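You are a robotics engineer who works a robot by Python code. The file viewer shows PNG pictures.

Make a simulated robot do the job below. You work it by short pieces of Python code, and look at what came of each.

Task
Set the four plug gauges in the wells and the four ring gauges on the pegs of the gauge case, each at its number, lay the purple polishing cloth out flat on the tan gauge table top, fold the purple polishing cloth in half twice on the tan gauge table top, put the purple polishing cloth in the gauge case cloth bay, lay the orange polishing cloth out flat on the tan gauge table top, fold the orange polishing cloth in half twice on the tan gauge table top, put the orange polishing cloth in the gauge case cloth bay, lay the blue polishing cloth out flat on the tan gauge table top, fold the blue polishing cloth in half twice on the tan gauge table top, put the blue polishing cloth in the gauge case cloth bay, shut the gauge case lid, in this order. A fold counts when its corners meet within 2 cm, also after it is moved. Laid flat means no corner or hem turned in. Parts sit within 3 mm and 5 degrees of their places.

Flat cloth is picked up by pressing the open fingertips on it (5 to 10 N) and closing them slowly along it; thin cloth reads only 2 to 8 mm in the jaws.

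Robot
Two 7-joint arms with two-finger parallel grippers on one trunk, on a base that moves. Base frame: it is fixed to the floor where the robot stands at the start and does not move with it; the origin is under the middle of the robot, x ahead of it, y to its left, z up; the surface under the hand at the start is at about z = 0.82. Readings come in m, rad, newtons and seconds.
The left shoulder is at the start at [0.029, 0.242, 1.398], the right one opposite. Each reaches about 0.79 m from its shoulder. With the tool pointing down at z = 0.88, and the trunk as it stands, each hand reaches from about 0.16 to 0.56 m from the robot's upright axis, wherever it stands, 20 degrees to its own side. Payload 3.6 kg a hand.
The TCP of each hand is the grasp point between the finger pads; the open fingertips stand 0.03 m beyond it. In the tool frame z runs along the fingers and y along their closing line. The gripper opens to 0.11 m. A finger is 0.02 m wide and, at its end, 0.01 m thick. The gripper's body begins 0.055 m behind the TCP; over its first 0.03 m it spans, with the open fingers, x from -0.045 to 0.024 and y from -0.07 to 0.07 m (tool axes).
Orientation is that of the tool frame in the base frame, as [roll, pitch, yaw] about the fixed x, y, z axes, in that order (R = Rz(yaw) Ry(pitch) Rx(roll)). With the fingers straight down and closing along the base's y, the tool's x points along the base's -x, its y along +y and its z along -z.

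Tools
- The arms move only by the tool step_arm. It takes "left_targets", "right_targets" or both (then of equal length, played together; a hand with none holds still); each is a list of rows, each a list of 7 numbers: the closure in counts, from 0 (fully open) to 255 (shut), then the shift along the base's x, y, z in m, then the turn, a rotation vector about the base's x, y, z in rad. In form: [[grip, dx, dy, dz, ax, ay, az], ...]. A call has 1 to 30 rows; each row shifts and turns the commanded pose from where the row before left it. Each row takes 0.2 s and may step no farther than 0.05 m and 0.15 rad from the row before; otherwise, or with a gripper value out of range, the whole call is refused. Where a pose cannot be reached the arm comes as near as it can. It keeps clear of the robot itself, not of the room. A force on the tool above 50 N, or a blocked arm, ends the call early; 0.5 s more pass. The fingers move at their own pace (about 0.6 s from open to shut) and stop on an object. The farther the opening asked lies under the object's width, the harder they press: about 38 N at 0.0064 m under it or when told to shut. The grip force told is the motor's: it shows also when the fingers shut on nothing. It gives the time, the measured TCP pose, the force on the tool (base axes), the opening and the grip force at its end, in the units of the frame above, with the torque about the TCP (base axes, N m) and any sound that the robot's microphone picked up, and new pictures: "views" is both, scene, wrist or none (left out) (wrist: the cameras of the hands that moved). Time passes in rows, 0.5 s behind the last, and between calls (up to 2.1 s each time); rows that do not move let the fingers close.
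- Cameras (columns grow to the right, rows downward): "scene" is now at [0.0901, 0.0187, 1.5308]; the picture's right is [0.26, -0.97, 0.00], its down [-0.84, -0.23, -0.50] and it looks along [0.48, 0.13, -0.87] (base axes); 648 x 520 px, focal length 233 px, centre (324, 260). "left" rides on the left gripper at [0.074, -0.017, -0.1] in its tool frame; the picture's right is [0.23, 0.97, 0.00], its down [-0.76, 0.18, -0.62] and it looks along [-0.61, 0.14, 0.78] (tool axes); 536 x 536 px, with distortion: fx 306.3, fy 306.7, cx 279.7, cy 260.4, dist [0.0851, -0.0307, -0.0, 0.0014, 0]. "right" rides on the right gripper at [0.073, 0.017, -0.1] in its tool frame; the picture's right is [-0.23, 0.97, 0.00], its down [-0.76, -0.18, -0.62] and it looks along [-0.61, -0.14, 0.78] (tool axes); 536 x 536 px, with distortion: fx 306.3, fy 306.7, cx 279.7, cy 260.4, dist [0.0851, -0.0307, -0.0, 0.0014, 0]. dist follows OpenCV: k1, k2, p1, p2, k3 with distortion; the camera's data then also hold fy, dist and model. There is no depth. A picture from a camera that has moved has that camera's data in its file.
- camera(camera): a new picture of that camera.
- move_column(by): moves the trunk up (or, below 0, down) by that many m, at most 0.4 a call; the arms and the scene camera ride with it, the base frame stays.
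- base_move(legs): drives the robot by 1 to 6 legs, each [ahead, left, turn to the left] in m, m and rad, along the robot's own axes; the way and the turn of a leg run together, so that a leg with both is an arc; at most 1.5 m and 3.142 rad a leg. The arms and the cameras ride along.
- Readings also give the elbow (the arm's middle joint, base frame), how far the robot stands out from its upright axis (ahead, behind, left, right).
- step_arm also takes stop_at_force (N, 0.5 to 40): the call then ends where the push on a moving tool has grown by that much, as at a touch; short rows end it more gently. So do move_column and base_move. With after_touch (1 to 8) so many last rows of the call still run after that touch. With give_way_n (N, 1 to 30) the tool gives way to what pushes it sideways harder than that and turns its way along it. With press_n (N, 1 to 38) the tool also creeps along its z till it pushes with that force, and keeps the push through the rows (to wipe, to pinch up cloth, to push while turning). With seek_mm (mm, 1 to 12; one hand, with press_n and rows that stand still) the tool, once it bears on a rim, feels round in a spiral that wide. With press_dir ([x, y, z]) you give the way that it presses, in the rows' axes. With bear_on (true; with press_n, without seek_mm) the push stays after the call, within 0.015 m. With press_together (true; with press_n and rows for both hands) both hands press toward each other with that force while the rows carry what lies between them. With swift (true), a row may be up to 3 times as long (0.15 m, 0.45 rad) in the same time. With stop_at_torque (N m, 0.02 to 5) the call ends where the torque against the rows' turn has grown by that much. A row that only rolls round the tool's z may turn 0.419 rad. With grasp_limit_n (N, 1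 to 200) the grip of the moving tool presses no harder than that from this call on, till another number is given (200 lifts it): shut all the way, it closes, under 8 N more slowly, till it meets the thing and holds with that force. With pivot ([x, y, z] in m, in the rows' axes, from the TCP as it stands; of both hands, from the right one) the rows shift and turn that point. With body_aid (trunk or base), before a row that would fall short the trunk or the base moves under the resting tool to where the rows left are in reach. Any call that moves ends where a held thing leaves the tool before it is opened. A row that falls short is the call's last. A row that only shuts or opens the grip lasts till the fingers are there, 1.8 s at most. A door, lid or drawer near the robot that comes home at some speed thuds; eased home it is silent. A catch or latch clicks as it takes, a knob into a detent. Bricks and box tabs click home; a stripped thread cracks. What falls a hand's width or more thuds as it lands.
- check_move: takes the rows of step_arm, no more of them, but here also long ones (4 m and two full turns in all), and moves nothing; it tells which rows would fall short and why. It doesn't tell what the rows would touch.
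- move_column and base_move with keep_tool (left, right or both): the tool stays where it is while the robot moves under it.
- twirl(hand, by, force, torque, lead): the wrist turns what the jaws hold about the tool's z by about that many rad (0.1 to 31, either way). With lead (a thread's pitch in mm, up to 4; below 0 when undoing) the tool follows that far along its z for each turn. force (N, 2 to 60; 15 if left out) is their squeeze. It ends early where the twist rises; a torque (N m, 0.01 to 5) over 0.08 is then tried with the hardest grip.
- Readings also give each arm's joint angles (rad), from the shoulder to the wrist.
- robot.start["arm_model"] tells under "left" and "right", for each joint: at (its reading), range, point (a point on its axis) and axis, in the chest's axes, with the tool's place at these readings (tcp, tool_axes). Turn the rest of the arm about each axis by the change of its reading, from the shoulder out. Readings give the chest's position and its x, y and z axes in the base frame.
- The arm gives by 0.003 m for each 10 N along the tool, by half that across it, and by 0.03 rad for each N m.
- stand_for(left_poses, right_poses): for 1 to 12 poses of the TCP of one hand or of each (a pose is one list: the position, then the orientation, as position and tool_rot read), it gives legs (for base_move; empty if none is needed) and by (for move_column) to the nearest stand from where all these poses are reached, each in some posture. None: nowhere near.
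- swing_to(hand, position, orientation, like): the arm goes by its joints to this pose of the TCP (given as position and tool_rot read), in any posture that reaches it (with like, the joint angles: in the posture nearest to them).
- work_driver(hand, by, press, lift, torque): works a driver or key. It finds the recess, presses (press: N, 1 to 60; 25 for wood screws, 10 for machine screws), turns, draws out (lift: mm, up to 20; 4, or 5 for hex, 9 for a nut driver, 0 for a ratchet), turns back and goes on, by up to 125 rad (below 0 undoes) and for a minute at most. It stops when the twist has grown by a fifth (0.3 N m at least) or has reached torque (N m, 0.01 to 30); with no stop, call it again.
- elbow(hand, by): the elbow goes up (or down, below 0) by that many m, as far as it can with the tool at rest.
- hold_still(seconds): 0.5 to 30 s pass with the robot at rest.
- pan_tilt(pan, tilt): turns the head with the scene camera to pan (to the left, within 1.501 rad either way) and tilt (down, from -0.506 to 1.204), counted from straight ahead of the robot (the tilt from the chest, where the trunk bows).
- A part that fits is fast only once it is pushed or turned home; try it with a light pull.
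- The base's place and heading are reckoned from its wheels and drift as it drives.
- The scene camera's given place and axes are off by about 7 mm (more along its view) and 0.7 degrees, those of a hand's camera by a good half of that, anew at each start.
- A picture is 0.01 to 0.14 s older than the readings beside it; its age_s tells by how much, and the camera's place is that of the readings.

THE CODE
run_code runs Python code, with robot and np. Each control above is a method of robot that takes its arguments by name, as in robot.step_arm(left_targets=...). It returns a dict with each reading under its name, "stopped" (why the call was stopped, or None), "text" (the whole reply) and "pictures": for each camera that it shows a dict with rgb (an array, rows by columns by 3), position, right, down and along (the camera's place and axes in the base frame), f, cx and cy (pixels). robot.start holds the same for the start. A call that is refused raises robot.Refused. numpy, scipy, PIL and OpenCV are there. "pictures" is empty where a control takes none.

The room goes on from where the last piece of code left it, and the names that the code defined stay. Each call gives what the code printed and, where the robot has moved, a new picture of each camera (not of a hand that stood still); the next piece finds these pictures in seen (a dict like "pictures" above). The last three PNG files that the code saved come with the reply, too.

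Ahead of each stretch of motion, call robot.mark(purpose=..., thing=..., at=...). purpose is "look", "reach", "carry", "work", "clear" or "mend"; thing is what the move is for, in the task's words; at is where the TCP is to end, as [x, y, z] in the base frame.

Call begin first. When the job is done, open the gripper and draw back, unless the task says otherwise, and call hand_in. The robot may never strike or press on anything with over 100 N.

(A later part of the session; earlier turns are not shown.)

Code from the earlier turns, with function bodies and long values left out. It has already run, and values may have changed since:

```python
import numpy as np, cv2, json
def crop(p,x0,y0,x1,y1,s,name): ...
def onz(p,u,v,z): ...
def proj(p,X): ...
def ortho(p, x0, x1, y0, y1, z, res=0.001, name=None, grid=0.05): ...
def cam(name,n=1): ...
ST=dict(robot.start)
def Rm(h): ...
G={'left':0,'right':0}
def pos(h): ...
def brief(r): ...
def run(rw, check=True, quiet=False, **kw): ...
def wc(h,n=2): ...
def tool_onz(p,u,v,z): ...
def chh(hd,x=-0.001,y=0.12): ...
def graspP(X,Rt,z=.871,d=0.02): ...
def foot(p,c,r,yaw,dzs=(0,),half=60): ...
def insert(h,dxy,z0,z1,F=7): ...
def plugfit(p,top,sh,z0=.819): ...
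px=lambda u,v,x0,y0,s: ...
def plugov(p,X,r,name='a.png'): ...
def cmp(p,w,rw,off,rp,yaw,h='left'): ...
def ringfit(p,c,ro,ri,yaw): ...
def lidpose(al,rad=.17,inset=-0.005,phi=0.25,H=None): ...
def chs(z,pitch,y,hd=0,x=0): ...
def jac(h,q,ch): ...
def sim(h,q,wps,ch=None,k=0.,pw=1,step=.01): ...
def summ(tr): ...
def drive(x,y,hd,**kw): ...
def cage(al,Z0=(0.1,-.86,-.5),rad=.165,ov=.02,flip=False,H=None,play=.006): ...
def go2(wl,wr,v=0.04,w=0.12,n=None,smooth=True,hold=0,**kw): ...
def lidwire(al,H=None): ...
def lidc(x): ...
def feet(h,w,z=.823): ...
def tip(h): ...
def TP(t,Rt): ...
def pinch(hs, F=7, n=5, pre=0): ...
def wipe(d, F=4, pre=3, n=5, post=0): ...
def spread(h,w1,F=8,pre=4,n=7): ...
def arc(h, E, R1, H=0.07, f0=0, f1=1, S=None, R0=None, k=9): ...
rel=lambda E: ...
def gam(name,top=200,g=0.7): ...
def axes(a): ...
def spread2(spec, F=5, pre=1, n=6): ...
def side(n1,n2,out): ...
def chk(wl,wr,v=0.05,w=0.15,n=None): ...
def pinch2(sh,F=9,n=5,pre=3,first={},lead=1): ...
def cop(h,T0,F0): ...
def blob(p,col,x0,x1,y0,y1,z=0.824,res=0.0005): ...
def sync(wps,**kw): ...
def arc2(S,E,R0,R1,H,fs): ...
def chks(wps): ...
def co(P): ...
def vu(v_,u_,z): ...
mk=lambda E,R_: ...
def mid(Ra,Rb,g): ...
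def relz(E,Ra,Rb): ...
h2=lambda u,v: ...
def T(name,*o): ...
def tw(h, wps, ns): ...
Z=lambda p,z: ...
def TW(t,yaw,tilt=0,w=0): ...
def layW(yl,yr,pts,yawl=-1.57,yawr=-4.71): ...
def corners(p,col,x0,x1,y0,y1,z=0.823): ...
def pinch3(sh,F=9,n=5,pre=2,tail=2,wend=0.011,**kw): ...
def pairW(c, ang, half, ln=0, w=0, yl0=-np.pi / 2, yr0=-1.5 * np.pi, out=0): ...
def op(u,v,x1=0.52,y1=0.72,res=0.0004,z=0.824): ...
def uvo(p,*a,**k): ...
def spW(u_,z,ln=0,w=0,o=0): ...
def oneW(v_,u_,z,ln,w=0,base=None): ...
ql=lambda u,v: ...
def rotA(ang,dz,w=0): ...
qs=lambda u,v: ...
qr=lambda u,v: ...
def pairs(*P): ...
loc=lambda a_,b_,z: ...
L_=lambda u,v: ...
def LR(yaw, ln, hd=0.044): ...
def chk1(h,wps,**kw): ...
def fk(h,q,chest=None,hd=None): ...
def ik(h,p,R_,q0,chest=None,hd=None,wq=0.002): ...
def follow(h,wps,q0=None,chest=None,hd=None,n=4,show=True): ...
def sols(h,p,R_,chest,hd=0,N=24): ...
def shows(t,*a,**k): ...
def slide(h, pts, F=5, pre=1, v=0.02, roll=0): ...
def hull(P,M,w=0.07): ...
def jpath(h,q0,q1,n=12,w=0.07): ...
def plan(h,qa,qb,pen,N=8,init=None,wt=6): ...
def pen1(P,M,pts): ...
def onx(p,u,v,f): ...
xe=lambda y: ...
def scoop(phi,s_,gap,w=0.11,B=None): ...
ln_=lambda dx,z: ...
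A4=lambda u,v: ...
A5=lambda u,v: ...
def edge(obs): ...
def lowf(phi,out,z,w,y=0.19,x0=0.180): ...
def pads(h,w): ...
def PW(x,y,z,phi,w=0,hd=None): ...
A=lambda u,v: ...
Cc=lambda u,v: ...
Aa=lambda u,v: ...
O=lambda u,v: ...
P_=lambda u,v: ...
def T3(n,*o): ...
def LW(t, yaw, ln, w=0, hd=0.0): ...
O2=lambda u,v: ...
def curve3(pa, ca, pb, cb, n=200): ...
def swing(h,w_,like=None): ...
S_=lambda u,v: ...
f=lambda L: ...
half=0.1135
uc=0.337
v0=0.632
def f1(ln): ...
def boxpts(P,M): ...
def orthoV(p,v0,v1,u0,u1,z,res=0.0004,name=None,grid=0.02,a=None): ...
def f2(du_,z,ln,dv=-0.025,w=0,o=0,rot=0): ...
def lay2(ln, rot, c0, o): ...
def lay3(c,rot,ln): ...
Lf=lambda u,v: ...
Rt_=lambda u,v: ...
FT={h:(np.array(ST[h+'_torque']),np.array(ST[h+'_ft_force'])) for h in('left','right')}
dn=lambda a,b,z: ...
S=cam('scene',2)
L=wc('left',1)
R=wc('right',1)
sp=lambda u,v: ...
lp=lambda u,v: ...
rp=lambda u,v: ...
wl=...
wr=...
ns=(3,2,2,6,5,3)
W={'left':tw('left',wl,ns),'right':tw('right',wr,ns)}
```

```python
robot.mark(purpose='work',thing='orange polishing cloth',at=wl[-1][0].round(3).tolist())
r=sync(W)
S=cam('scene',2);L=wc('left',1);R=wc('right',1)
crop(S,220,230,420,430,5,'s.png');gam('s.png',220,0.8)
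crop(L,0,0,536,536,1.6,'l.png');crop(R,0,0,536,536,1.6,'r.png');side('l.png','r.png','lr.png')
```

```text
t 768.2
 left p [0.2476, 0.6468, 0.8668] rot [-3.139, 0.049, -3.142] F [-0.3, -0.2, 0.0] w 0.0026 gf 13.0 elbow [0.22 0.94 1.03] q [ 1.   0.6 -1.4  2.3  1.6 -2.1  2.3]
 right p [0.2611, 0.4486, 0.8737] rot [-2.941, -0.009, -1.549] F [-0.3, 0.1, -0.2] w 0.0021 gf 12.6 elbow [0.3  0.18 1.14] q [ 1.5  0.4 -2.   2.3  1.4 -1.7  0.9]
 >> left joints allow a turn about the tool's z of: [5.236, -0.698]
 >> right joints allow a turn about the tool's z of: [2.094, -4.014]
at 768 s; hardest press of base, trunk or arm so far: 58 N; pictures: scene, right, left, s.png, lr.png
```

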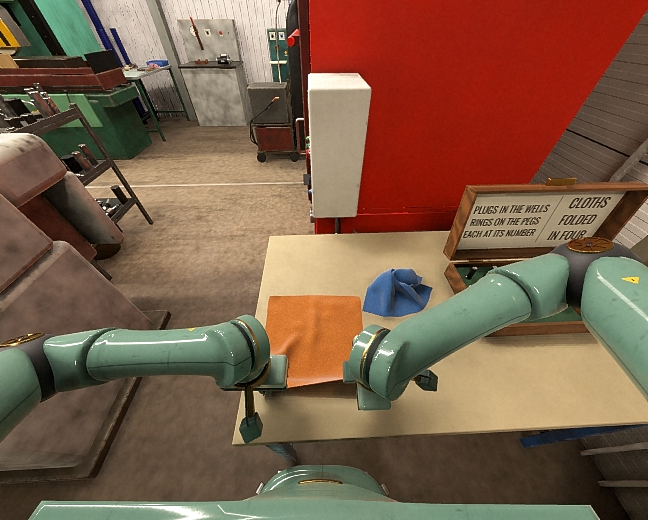

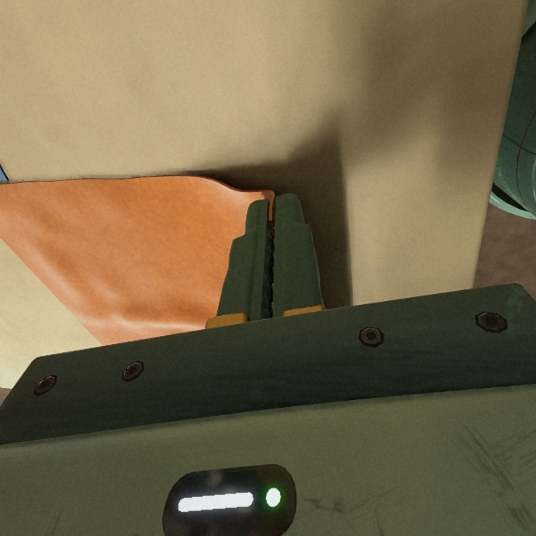

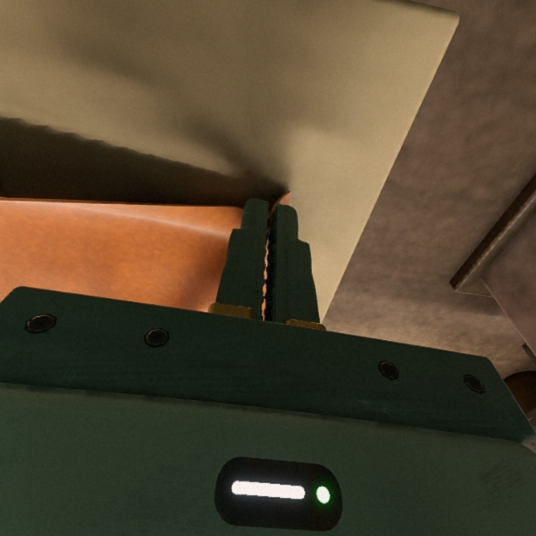

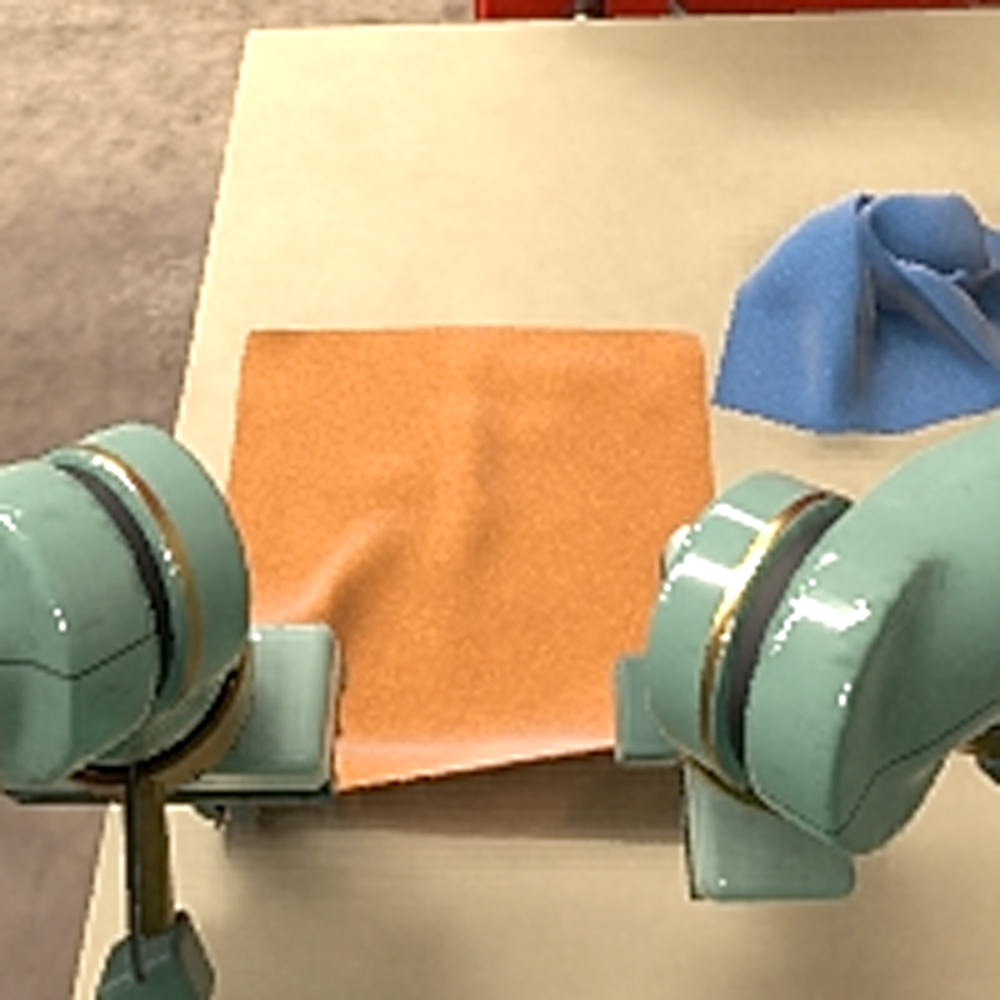

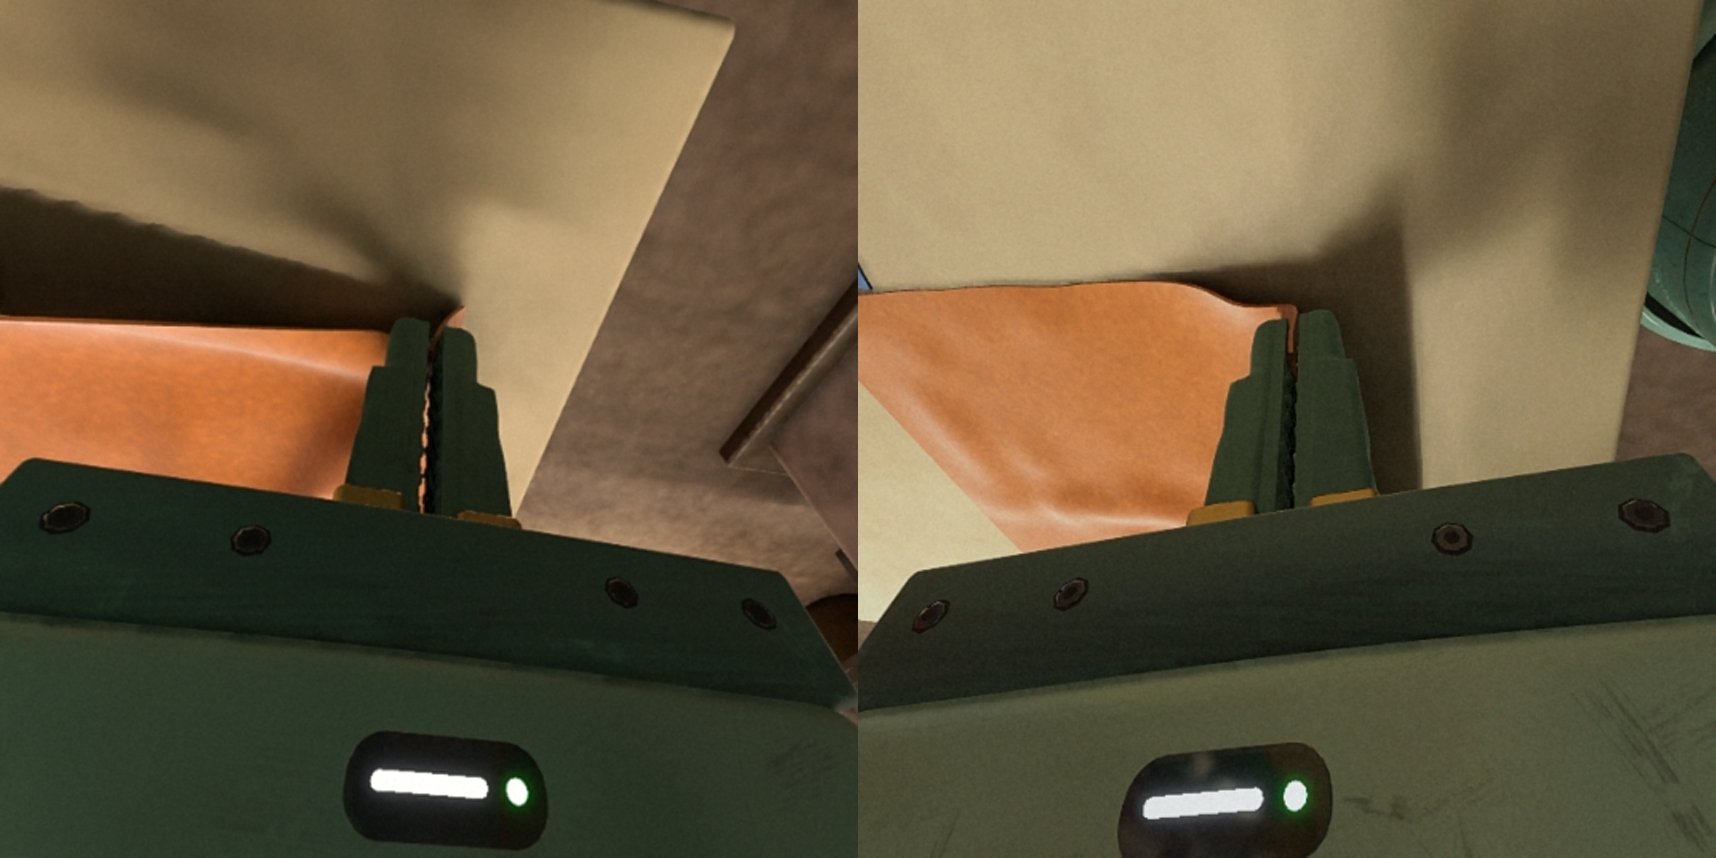

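```python
S=cam('scene',6)
ortho(S,0.2,0.54,0.38,0.74,0.822,0.0004,'o.png')
crop(S,335,285,375,315,22,'s.png')
print(blob(S,'orange',0.2,0.55,0.38,0.74,0.822))
ortho(R,0.24,0.50,0.40,0.72,0.822,0.0004,'o2.png')
```

```text
(array([[0.493 , 0.682 ],
       [0.3865, 0.6775],
       [0.3605, 0.6625],
       [0.3315, 0.6585],
       [0.336 , 0.657 ],
       [0.3305, 0.6535],
       [0.329 , 0.6225],
       [0.32  , 0.615 ],
       [0.25  , 0.6075],
       [0.2455, 0.5165],
       [0.255 , 0.5085],
       [0.2515, 0.504 ],
       [0.2605, 0.497 ],
       [0.2565, 0.4685],
       [0.2645, 0.4675],
       [0.2595, 0.473 ],
       [0.2645, 0.474 ],
       [0.2645, 0.4885],
       [0.275 , 0.4925],
       [0.265 , 0.5755],
       [0.2765, 0.543 ],
       [0.281 , 0.4915],
       [0.3075, 0.49  ],
       [0.3175, 0.475 ],
       [0.37  , 0.459 ],
       [0.395 , 0.4335],
       [0.4895, 0.4325],
       [0.496 , 0.5355]]), 0.04837925)
at 768 s; hardest press of base, trunk or arm so far: 58 N; pictures: o.png, s.png, o2.png
```

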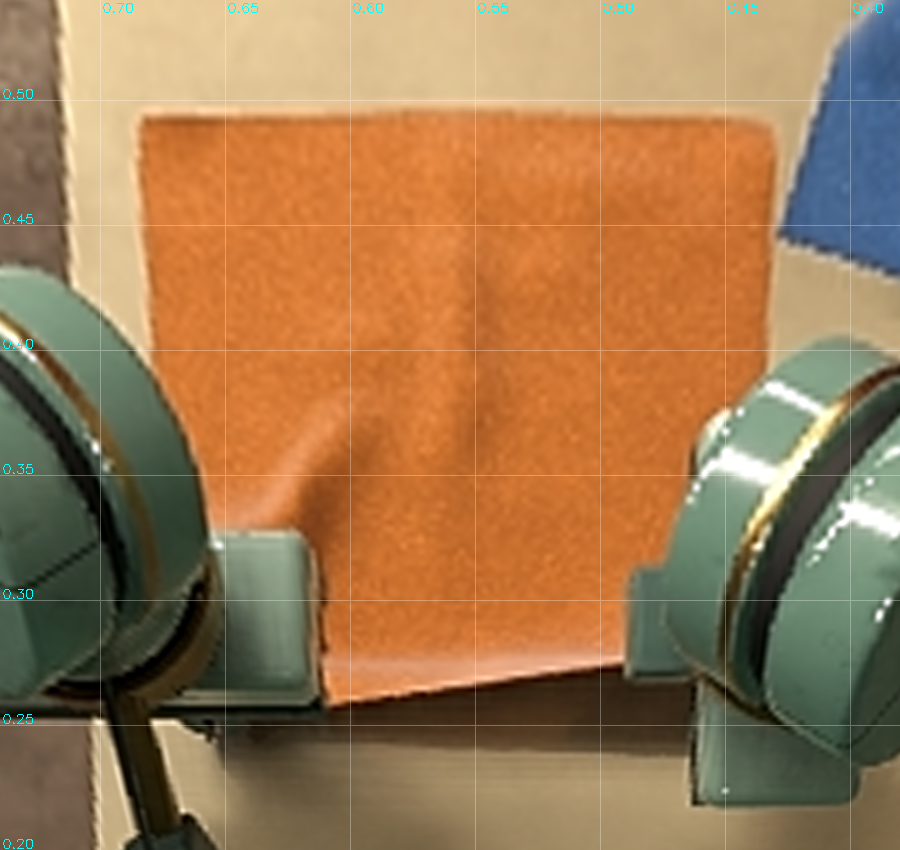

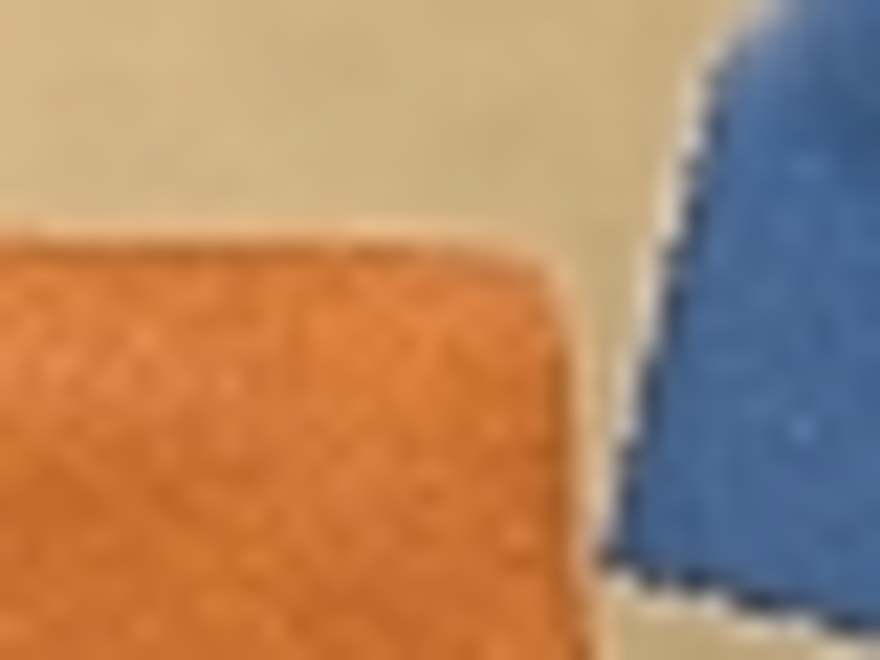

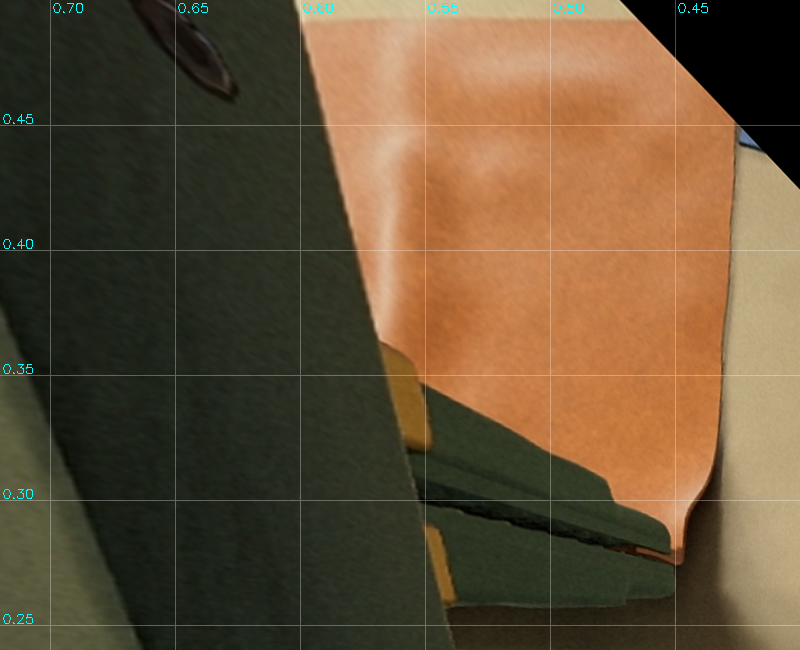

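```python
robot.mark(purpose='clear',thing='orange polishing cloth',at=[0.35,0.67,0.94])
tl=tip('left');tr=tip('right')
wl=[TW(tl+[0,0.002,0.002],0,0.05,0.03),TW(tl+[0,0.006,0.012],0,0.05,0.056),TW((0.27,0.66,0.885),-0.25,0.0,0.056),TW((0.35,0.668,0.91),-1.57,0,0.046)]
wr=[LW(tr,1.59,0.2,0.03),LW(tr+[-0.004,0,0.006],1.59,0.2,0.056),LW((0.275,0.445,0.885),1.58,0.12,0.056),TW((0.35,0.448,0.91),1.57,0,0.046)]
ns=(1,2,3,9)
W={'left':tw('left',wl,ns),'right':tw('right',wr,ns)};print(chks(W))
r=sync(W)
S=cam('scene',4);L=wc('left',2);R=wc('right',2)
ortho(S,0.2,0.54,0.38,0.74,0.822,0.0004,'o.png')
crop(L,0,0,536,536,1.6,'l.png');crop(R,0,0,536,536,1.6,'r.png');side('l.png','r.png','lr.png')
```

```text
every row is in reach
t 771.8
 left p [0.3508, 0.6688, 0.9399] rot [-3.142, 0.002, 1.567] F [0.0, 0.3, -0.2] w 0.0468 gf 0.0 elbow [0.24 0.93 1.06] q [ 1.   0.6 -1.1  2.1  2.  -2.4  0.6]
 right p [0.3507, 0.4476, 0.9398] rot [3.136, 0.005, -1.569] F [-0.6, -0.4, 0.0] w 0.0468 gf 0.0 elbow [0.3  0.17 1.19] q [ 1.6  0.5 -1.8  2.   1.9 -1.6  0.4]
 >> left joints allow a turn about the tool's z of: [3.84, -2.618]
 >> right joints allow a turn about the tool's z of: [2.967, -3.665]
at 772 s; hardest press of base, trunk or arm so far: 58 N; pictures: scene, right, left, o.png, lr.png
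```

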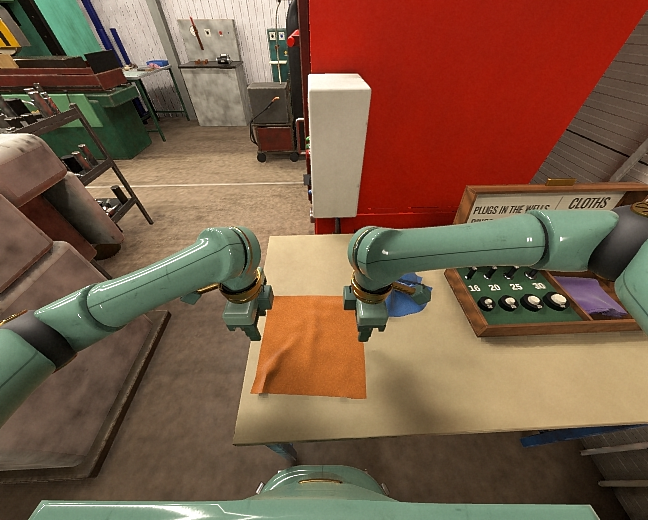

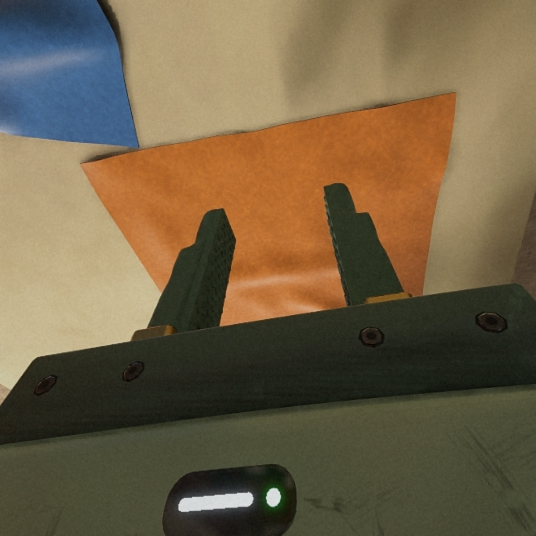

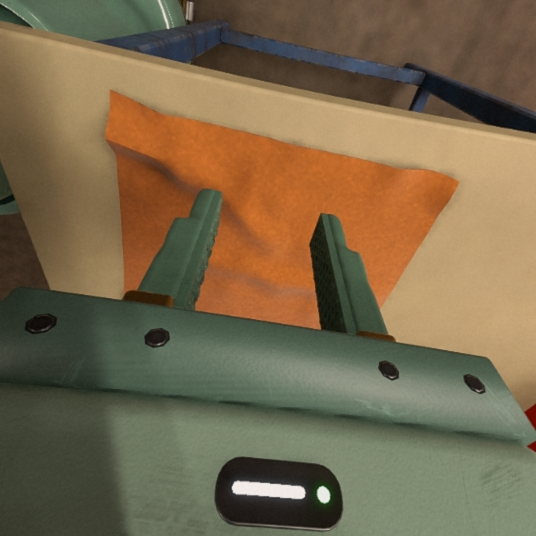

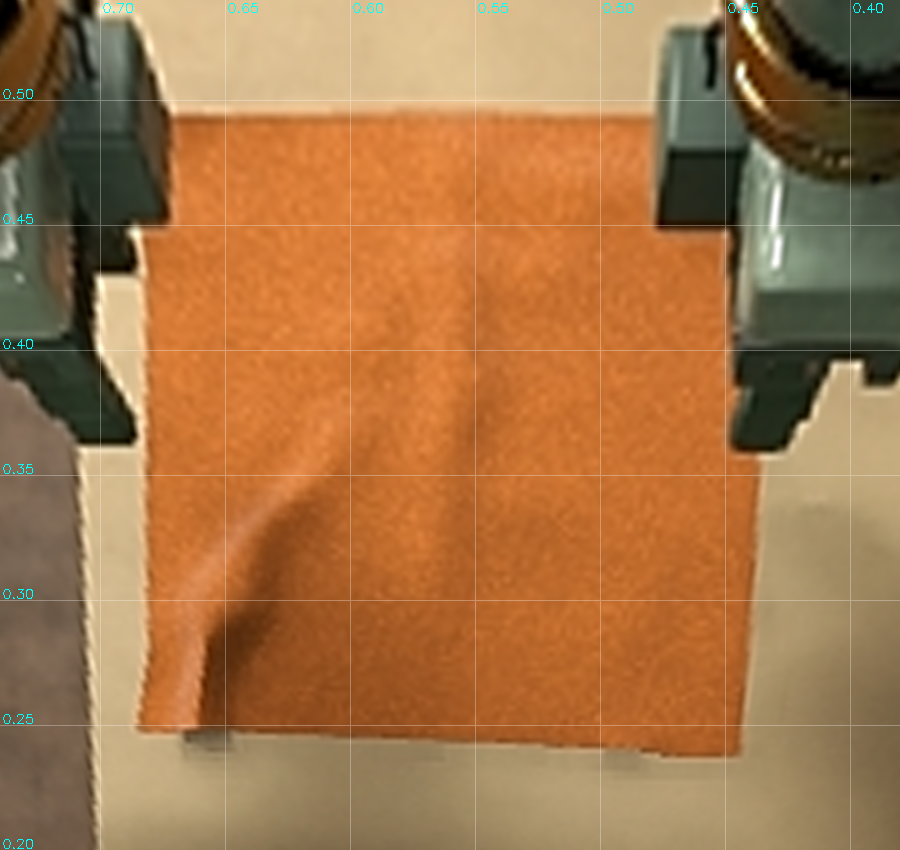

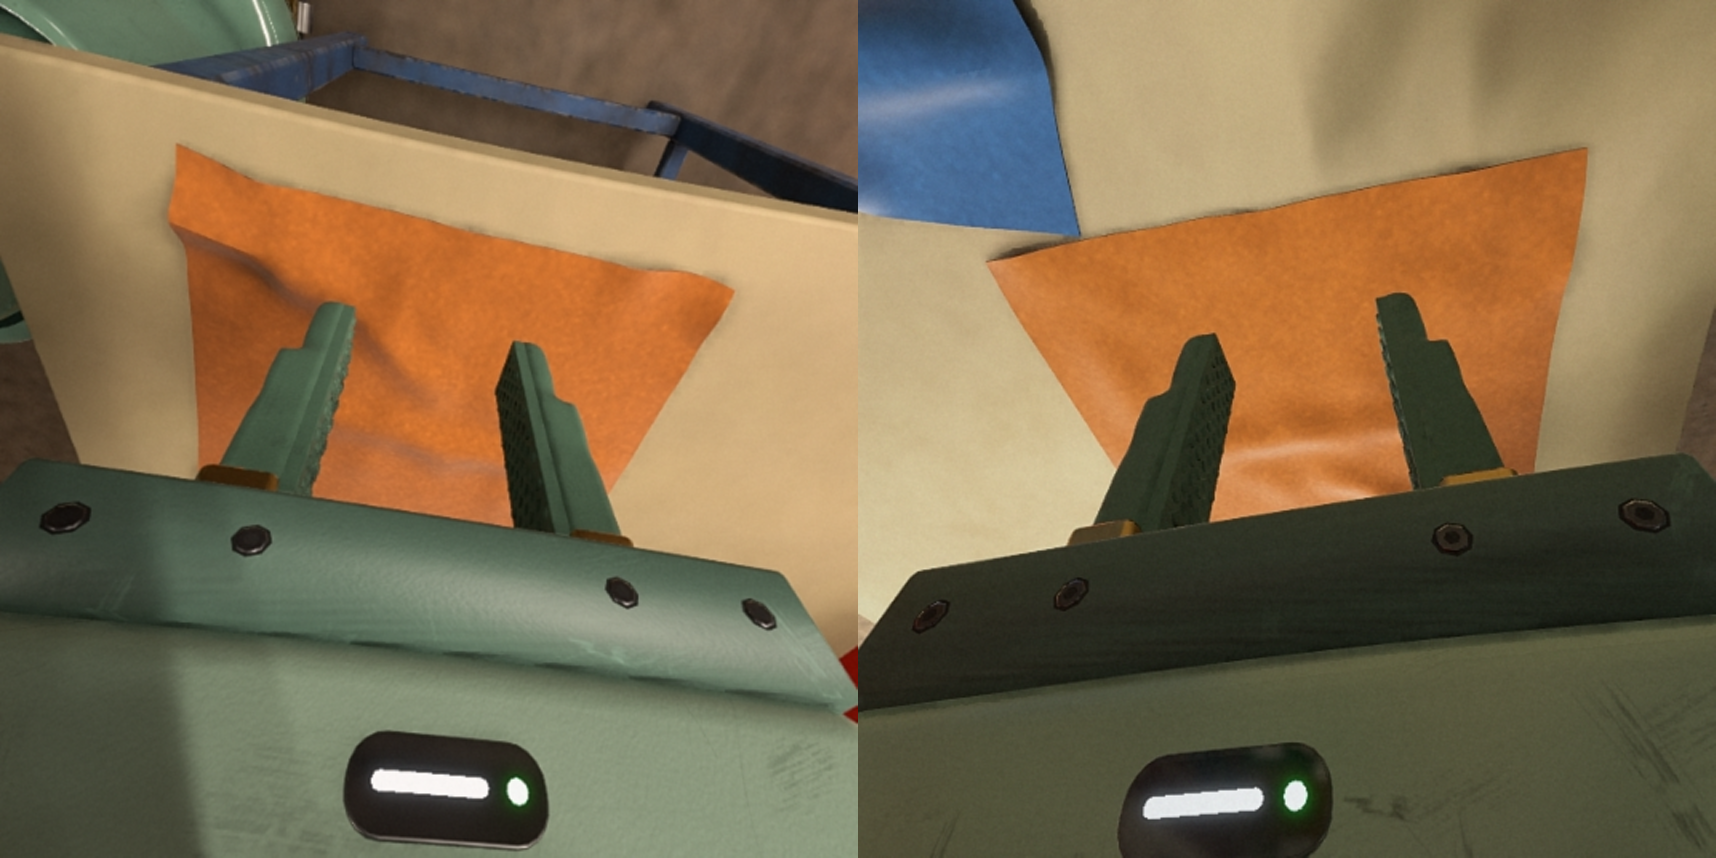

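```python
ortho(L,0.22,0.52,0.56,0.72,0.822,0.0004,'a.png',0.02);ortho(R,0.22,0.52,0.40,0.56,0.822,0.0004,'b.png',0.02);side('a.png','b.png','ab.png')
lp=lambda u,v:(L,*px(u,v,0,0,1.6));rp=lambda u,v:(R,*px(u-858,v,0,0,1.6))
NL=onz(*lp(177,143),0.822);FL=onz(*lp(735,291),0.822);FR=onz(*rp(986,262),0.823);NR=onz(*rp(1587,148),0.822)
print(NL,FL,FR,NR,pairs(NL,FL,FR,NR))
u,v=proj(S,[0.248,0.662,0.822])[0];T3('ridge',(S,u,v),lp(168,220))
```

```text
[0.2459 0.6863 0.822 ] [0.4907 0.6804 0.822 ] [0.4893 0.4275 0.823 ] [0.2366 0.4407 0.822 ] [0.2449, 0.3553, 0.2529, 0.2458, 0.3493, 0.253]
ridge [0.2445 0.6598 0.8335] [0.0008, 0.0008]
at 772 s; hardest press of base, trunk or arm so far: 58 N; pictures: ab.png
```

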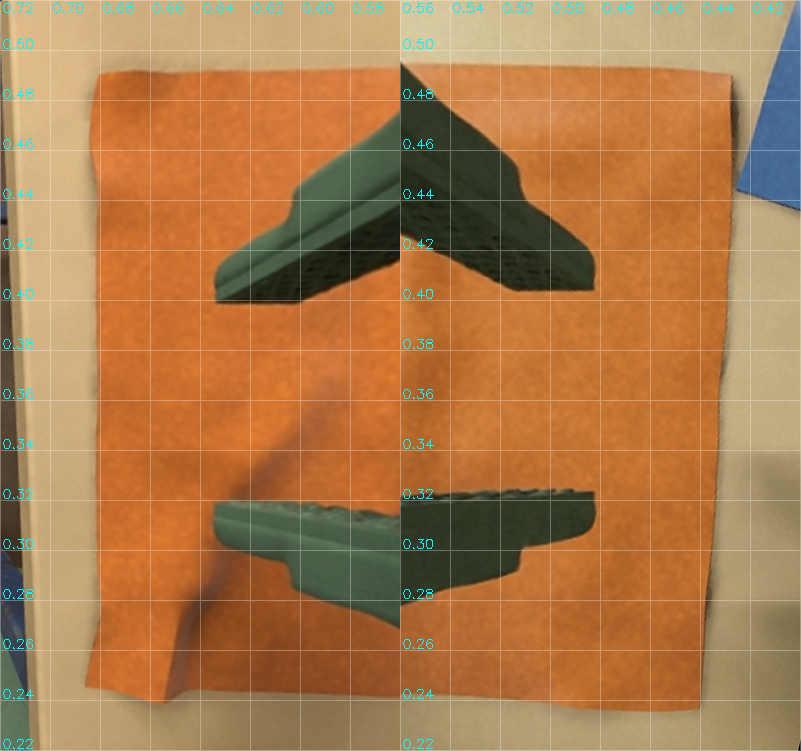

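```python
robot.mark(purpose='work',thing='orange polishing cloth',at=[0.27,0.688,0.854])
FT['left']=(np.array(ST['left_torque']),np.array(ST['left_ft_force']));FT['right']=(np.array(ST['right_torque']),np.array(ST['right_ft_force']))
wl=[TW((0.275,0.679,0.85),-1.57,0,0.022),TW((0.271,0.679,0.827),-1.57,0,0.022)]
wr=[TW((0.364,0.4475,0.85),1.55,0,0.046),TW((0.366,0.4475,0.827),1.55,0,0.046)]
r=sync({'left':tw('left',wl,(4,3)),'right':tw('right',wr,(4,3))},quiet=True)
r=wipe({'left':(-0.001,0.009),'right':(0,0)},F=5,pre=3,n=4)
print(cop('left',*FT['left']),cop('right',*FT['right']),tip('left'),tip('right'))
S=cam('scene',3);L=wc('left',2);R=wc('right',2)
crop(L,0,0,536,536,1.6,'l.png');crop(R,0,0,536,536,1.6,'r.png');side('l.png','r.png','lr.png')
```

```text
t 775.3
 left p [0.2698, 0.6874, 0.8526] rot [3.138, 0.003, 1.576] F [0.0, -0.6, 3.8] w 0.0218 gf 0.1 elbow [0.16 0.96 1.  ] q [ 0.7  0.7 -1.1  2.2  1.6 -2.2  0.5]
 right p [0.3657, 0.4475, 0.8536] rot [-3.136, -0.004, -1.59] F [0.4, -0.5, 4.5] w 0.0460 gf 0.1 elbow [0.3  0.18 1.13] q [ 1.4  0.4 -1.8  1.8  1.7 -1.6  0.3]
 >> left joints allow a turn about the tool's z of: [3.491, -2.443]
 >> right joints allow a turn about the tool's z of: [2.618, -3.316]
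(array([-0.0032,  0.0024]), array([-0.9,  0. , -4. ])) (array([0.0108, 0.0244]), array([ 0.1, -1. , -4.5])) [0.2699 0.6873 0.8226] [0.3659 0.4474 0.8236]
at 775 s; hardest press of base, trunk or arm so far: 58 N; pictures: scene, right, left, lr.png
```

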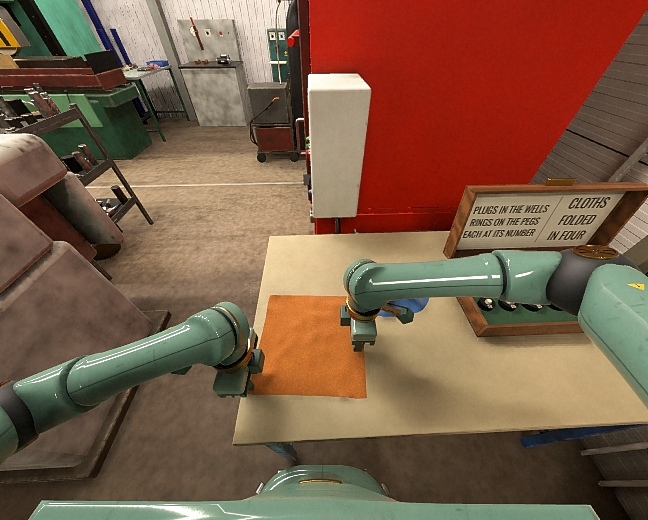

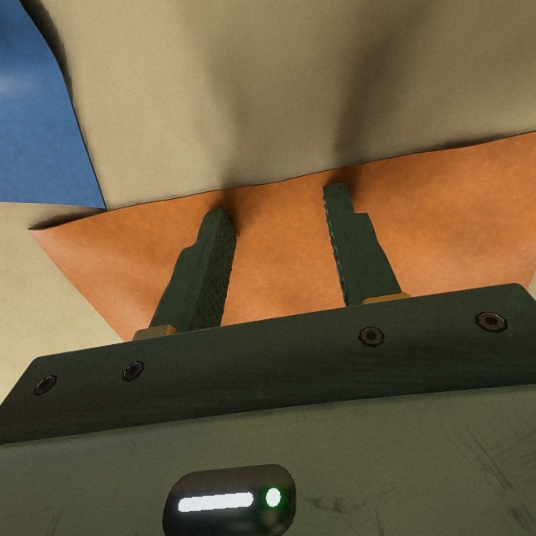

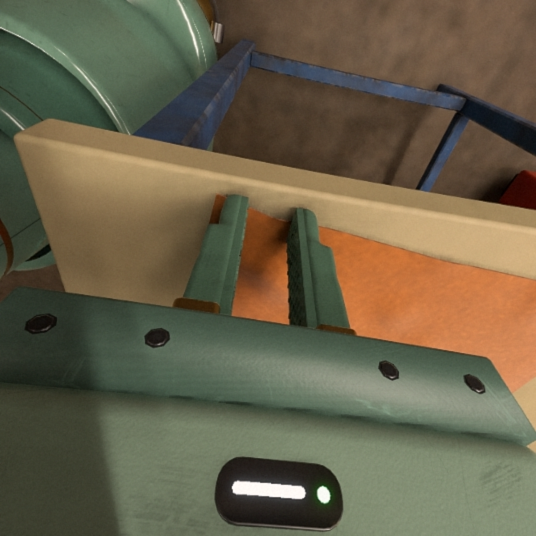

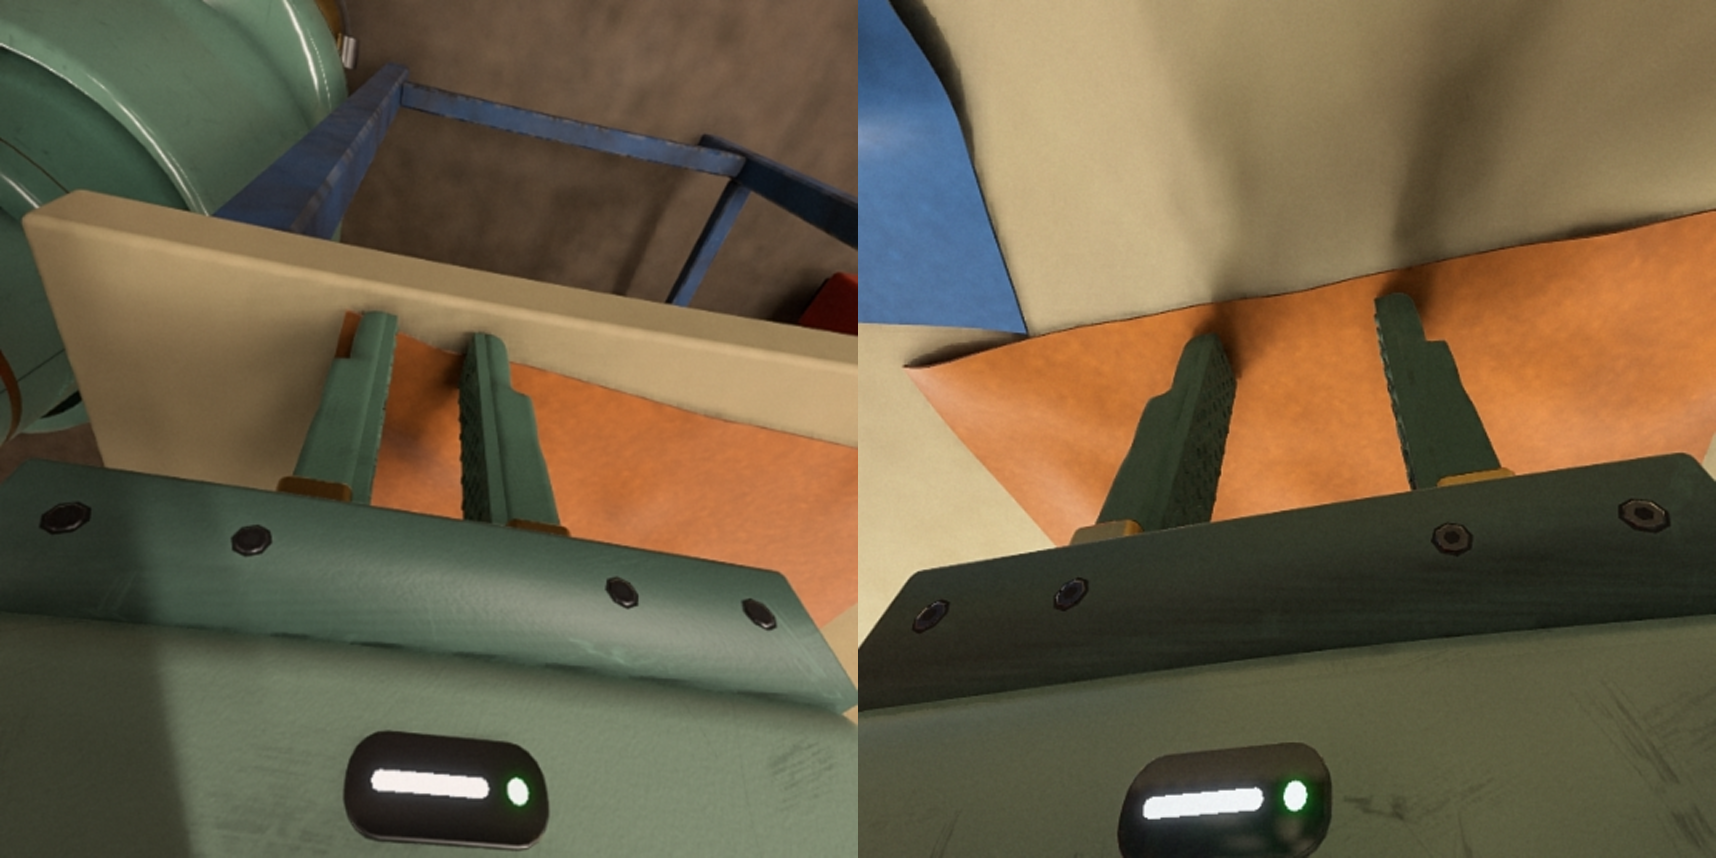

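```python
robot.mark(purpose='reach',thing='orange polishing cloth',at=[0.37,0.67,0.854])
wl=[TW((0.272,0.687,0.84),-1.57,0,0.024),TW((0.325,0.676,0.856),-1.58,0,0.046),TW((0.37,0.670,0.84),-1.59,0,0.046)]
r=sync({'left':tw('left',wl,(2,2,3))+[wl[-1]]},quiet=True)
S=cam('scene',4);L=wc('left',2)
ortho(L,0.22,0.52,0.56,0.72,0.822,0.0004,'a.png',0.02);ortho(S,0.22,0.52,0.40,0.72,0.822,0.0004,'b.png',0.02);side('a.png','b.png','ab.png')
```

```text
at 777 s; hardest press of base, trunk or arm so far: 58 N; pictures: scene, left, ab.png
```

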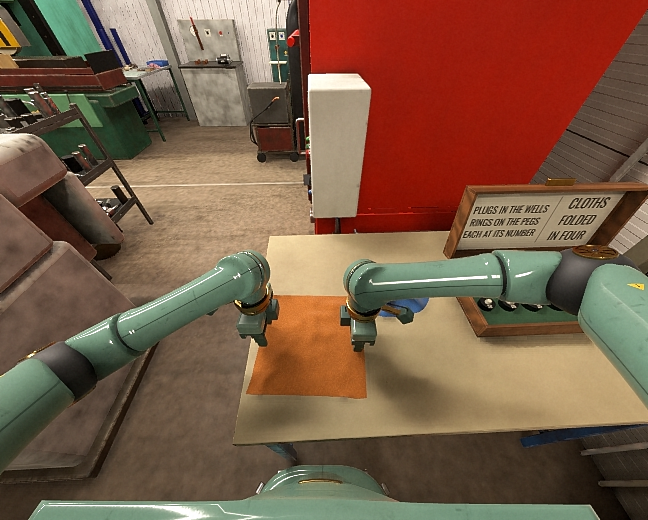

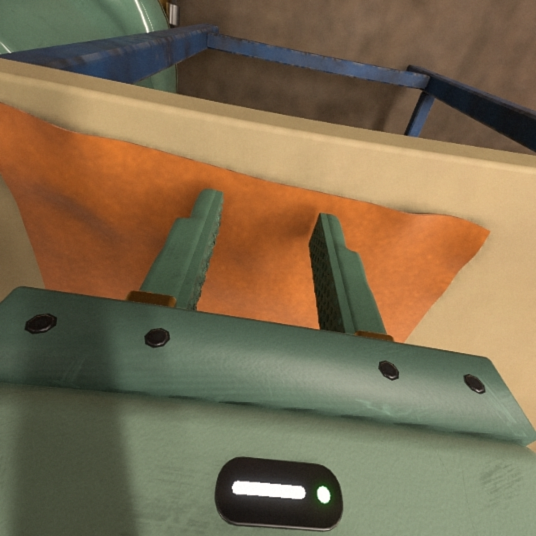

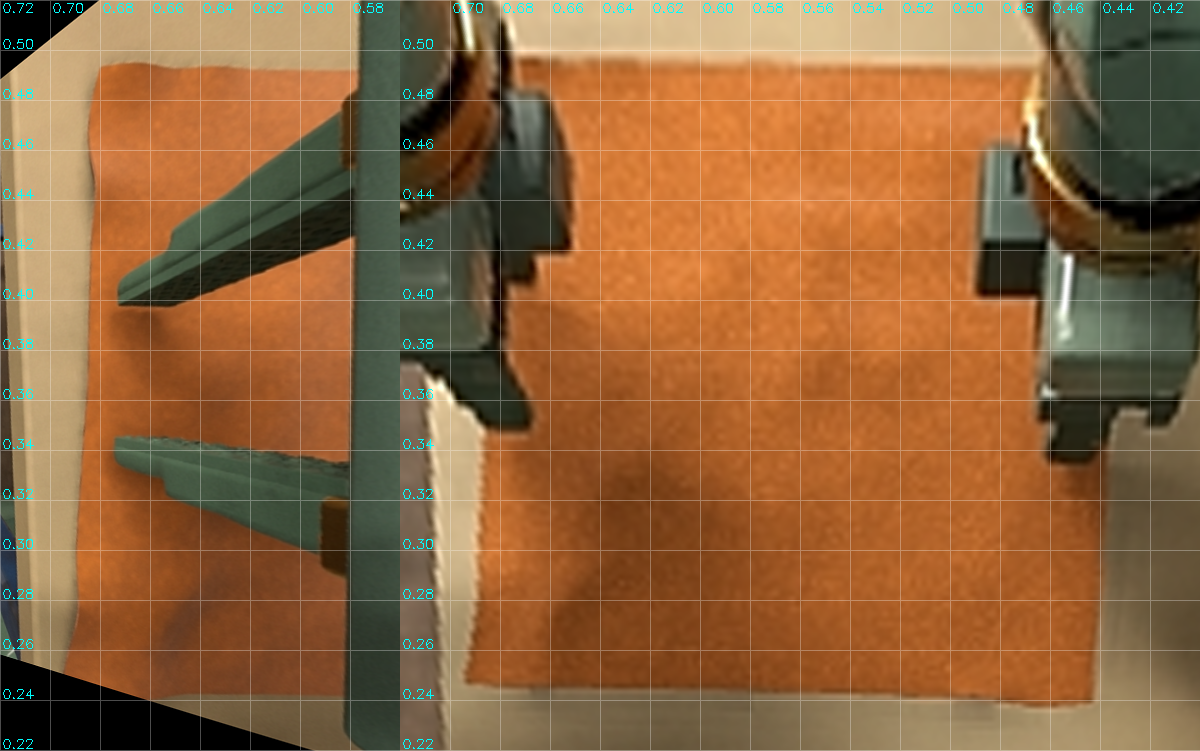

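```python
FT['left']=(np.array(ST['left_torque']),np.array(ST['left_ft_force']))
r=sync({'left':tw('left',[TW((0.3725,0.673,0.8262),-1.60,0,0.046)],(2,))},quiet=True)
rv=Rm('right').apply([-0.006,0,0])
r=run({'left':[[G['left'],0,0,0,0,0,0]]*4,'right':[[G['right'],0,0,0,*map(float,rv)]]+[[G['right'],0,0,0,0,0,0]]*3},press_n=9)
print(cop('left',*FT['left']),cop('right',*FT['right']),tip('left'),tip('right'))
```

```text
t 779.0
 left p [0.372, 0.6723, 0.8532] rot [3.136, 0.0, 1.543] F [-1.4, 1.0, 8.3] w 0.0458 gf 0.0 elbow [0.21 0.91 1.  ] q [ 0.8  0.5 -1.   1.9  1.6 -2.2  0.2]
 right p [0.3657, 0.4475, 0.8534] rot [-3.14, -0.004, -1.59] F [-1.6, -1.5, 11.0] w 0.0460 gf 0.0 elbow [0.3  0.18 1.13] q [ 1.4  0.4 -1.8  1.8  1.7 -1.6  0.3]
 >> left joints allow a turn about the tool's z of: [3.142, -2.793]
 >> right joints allow a turn about the tool's z of: [2.618, -3.316]
(array([-0.0004, -0.0014]), array([ 1.1, -1. , -8. ])) (array([ 0.004 , -0.0055]), array([  1.2,   1. , -11. ])) [0.3722 0.6723 0.8232] [0.3657 0.4474 0.8234]
at 779 s; hardest press of base, trunk or arm so far: 58 N; pictures: scene, left
```

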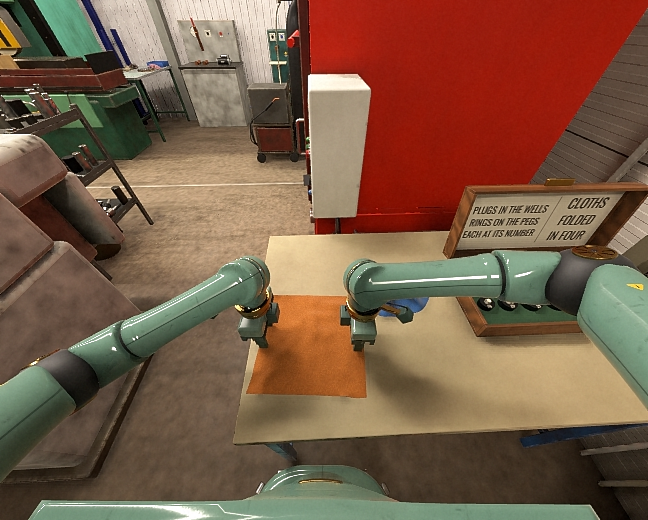

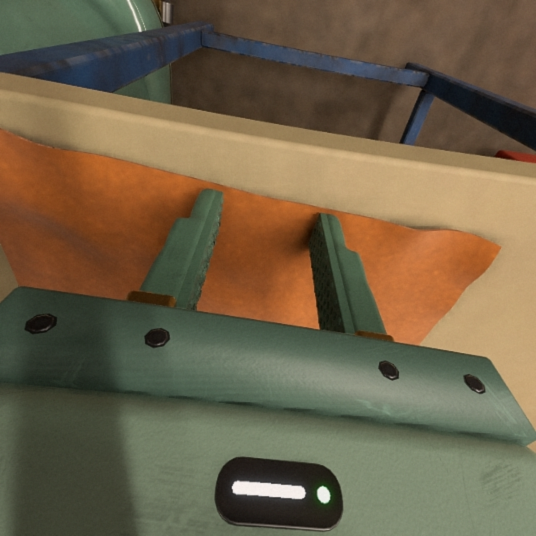

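```python
robot.mark(purpose='work',thing='orange polishing cloth',at=pos('left').round(3).tolist())
r=pinch3({'left':(0,0),'right':(0,0)},F=9,n=5,pre=1)
S=cam('scene',3);L=wc('left',2);R=wc('right',2)
ortho(S,0.22,0.52,0.40,0.72,0.822,0.0004,'b.png',0.02)
crop(L,0,60,536,360,1.6,'l.png');crop(R,0,60,536,360,1.6,'r.png');side('l.png','r.png','lr.png')
print(tip('left'),tip('right'),half,uc,v0)
```

```text
t 787.9
 left p [0.3719, 0.6721, 0.8532] rot [3.135, 0.005, 1.543] F [-1.0, 0.4, 8.1] w 0.0023 gf 37.9 elbow [0.21 0.91 1.  ] q [ 0.8  0.5 -1.   1.9  1.6 -2.2  0.2]
 right p [0.3652, 0.4475, 0.8534] rot [-3.14, -0.003, -1.596] F [-1.4, -1.8, 10.8] w 0.0026 gf 19.0 elbow [0.3  0.18 1.13] q [ 1.4  0.4 -1.8  1.8  1.7 -1.6  0.3]
 >> left joints allow a turn about the tool's z of: [3.142, -2.793]
 >> right joints allow a turn about the tool's z of: [2.618, -3.316]
[0.3721 0.6719 0.8232] [0.3652 0.4474 0.8234] 0.1135 0.337 0.632
at 788 s; hardest press of base, trunk or arm so far: 58 N; pictures: scene, right, left, b.png, lr.png
```

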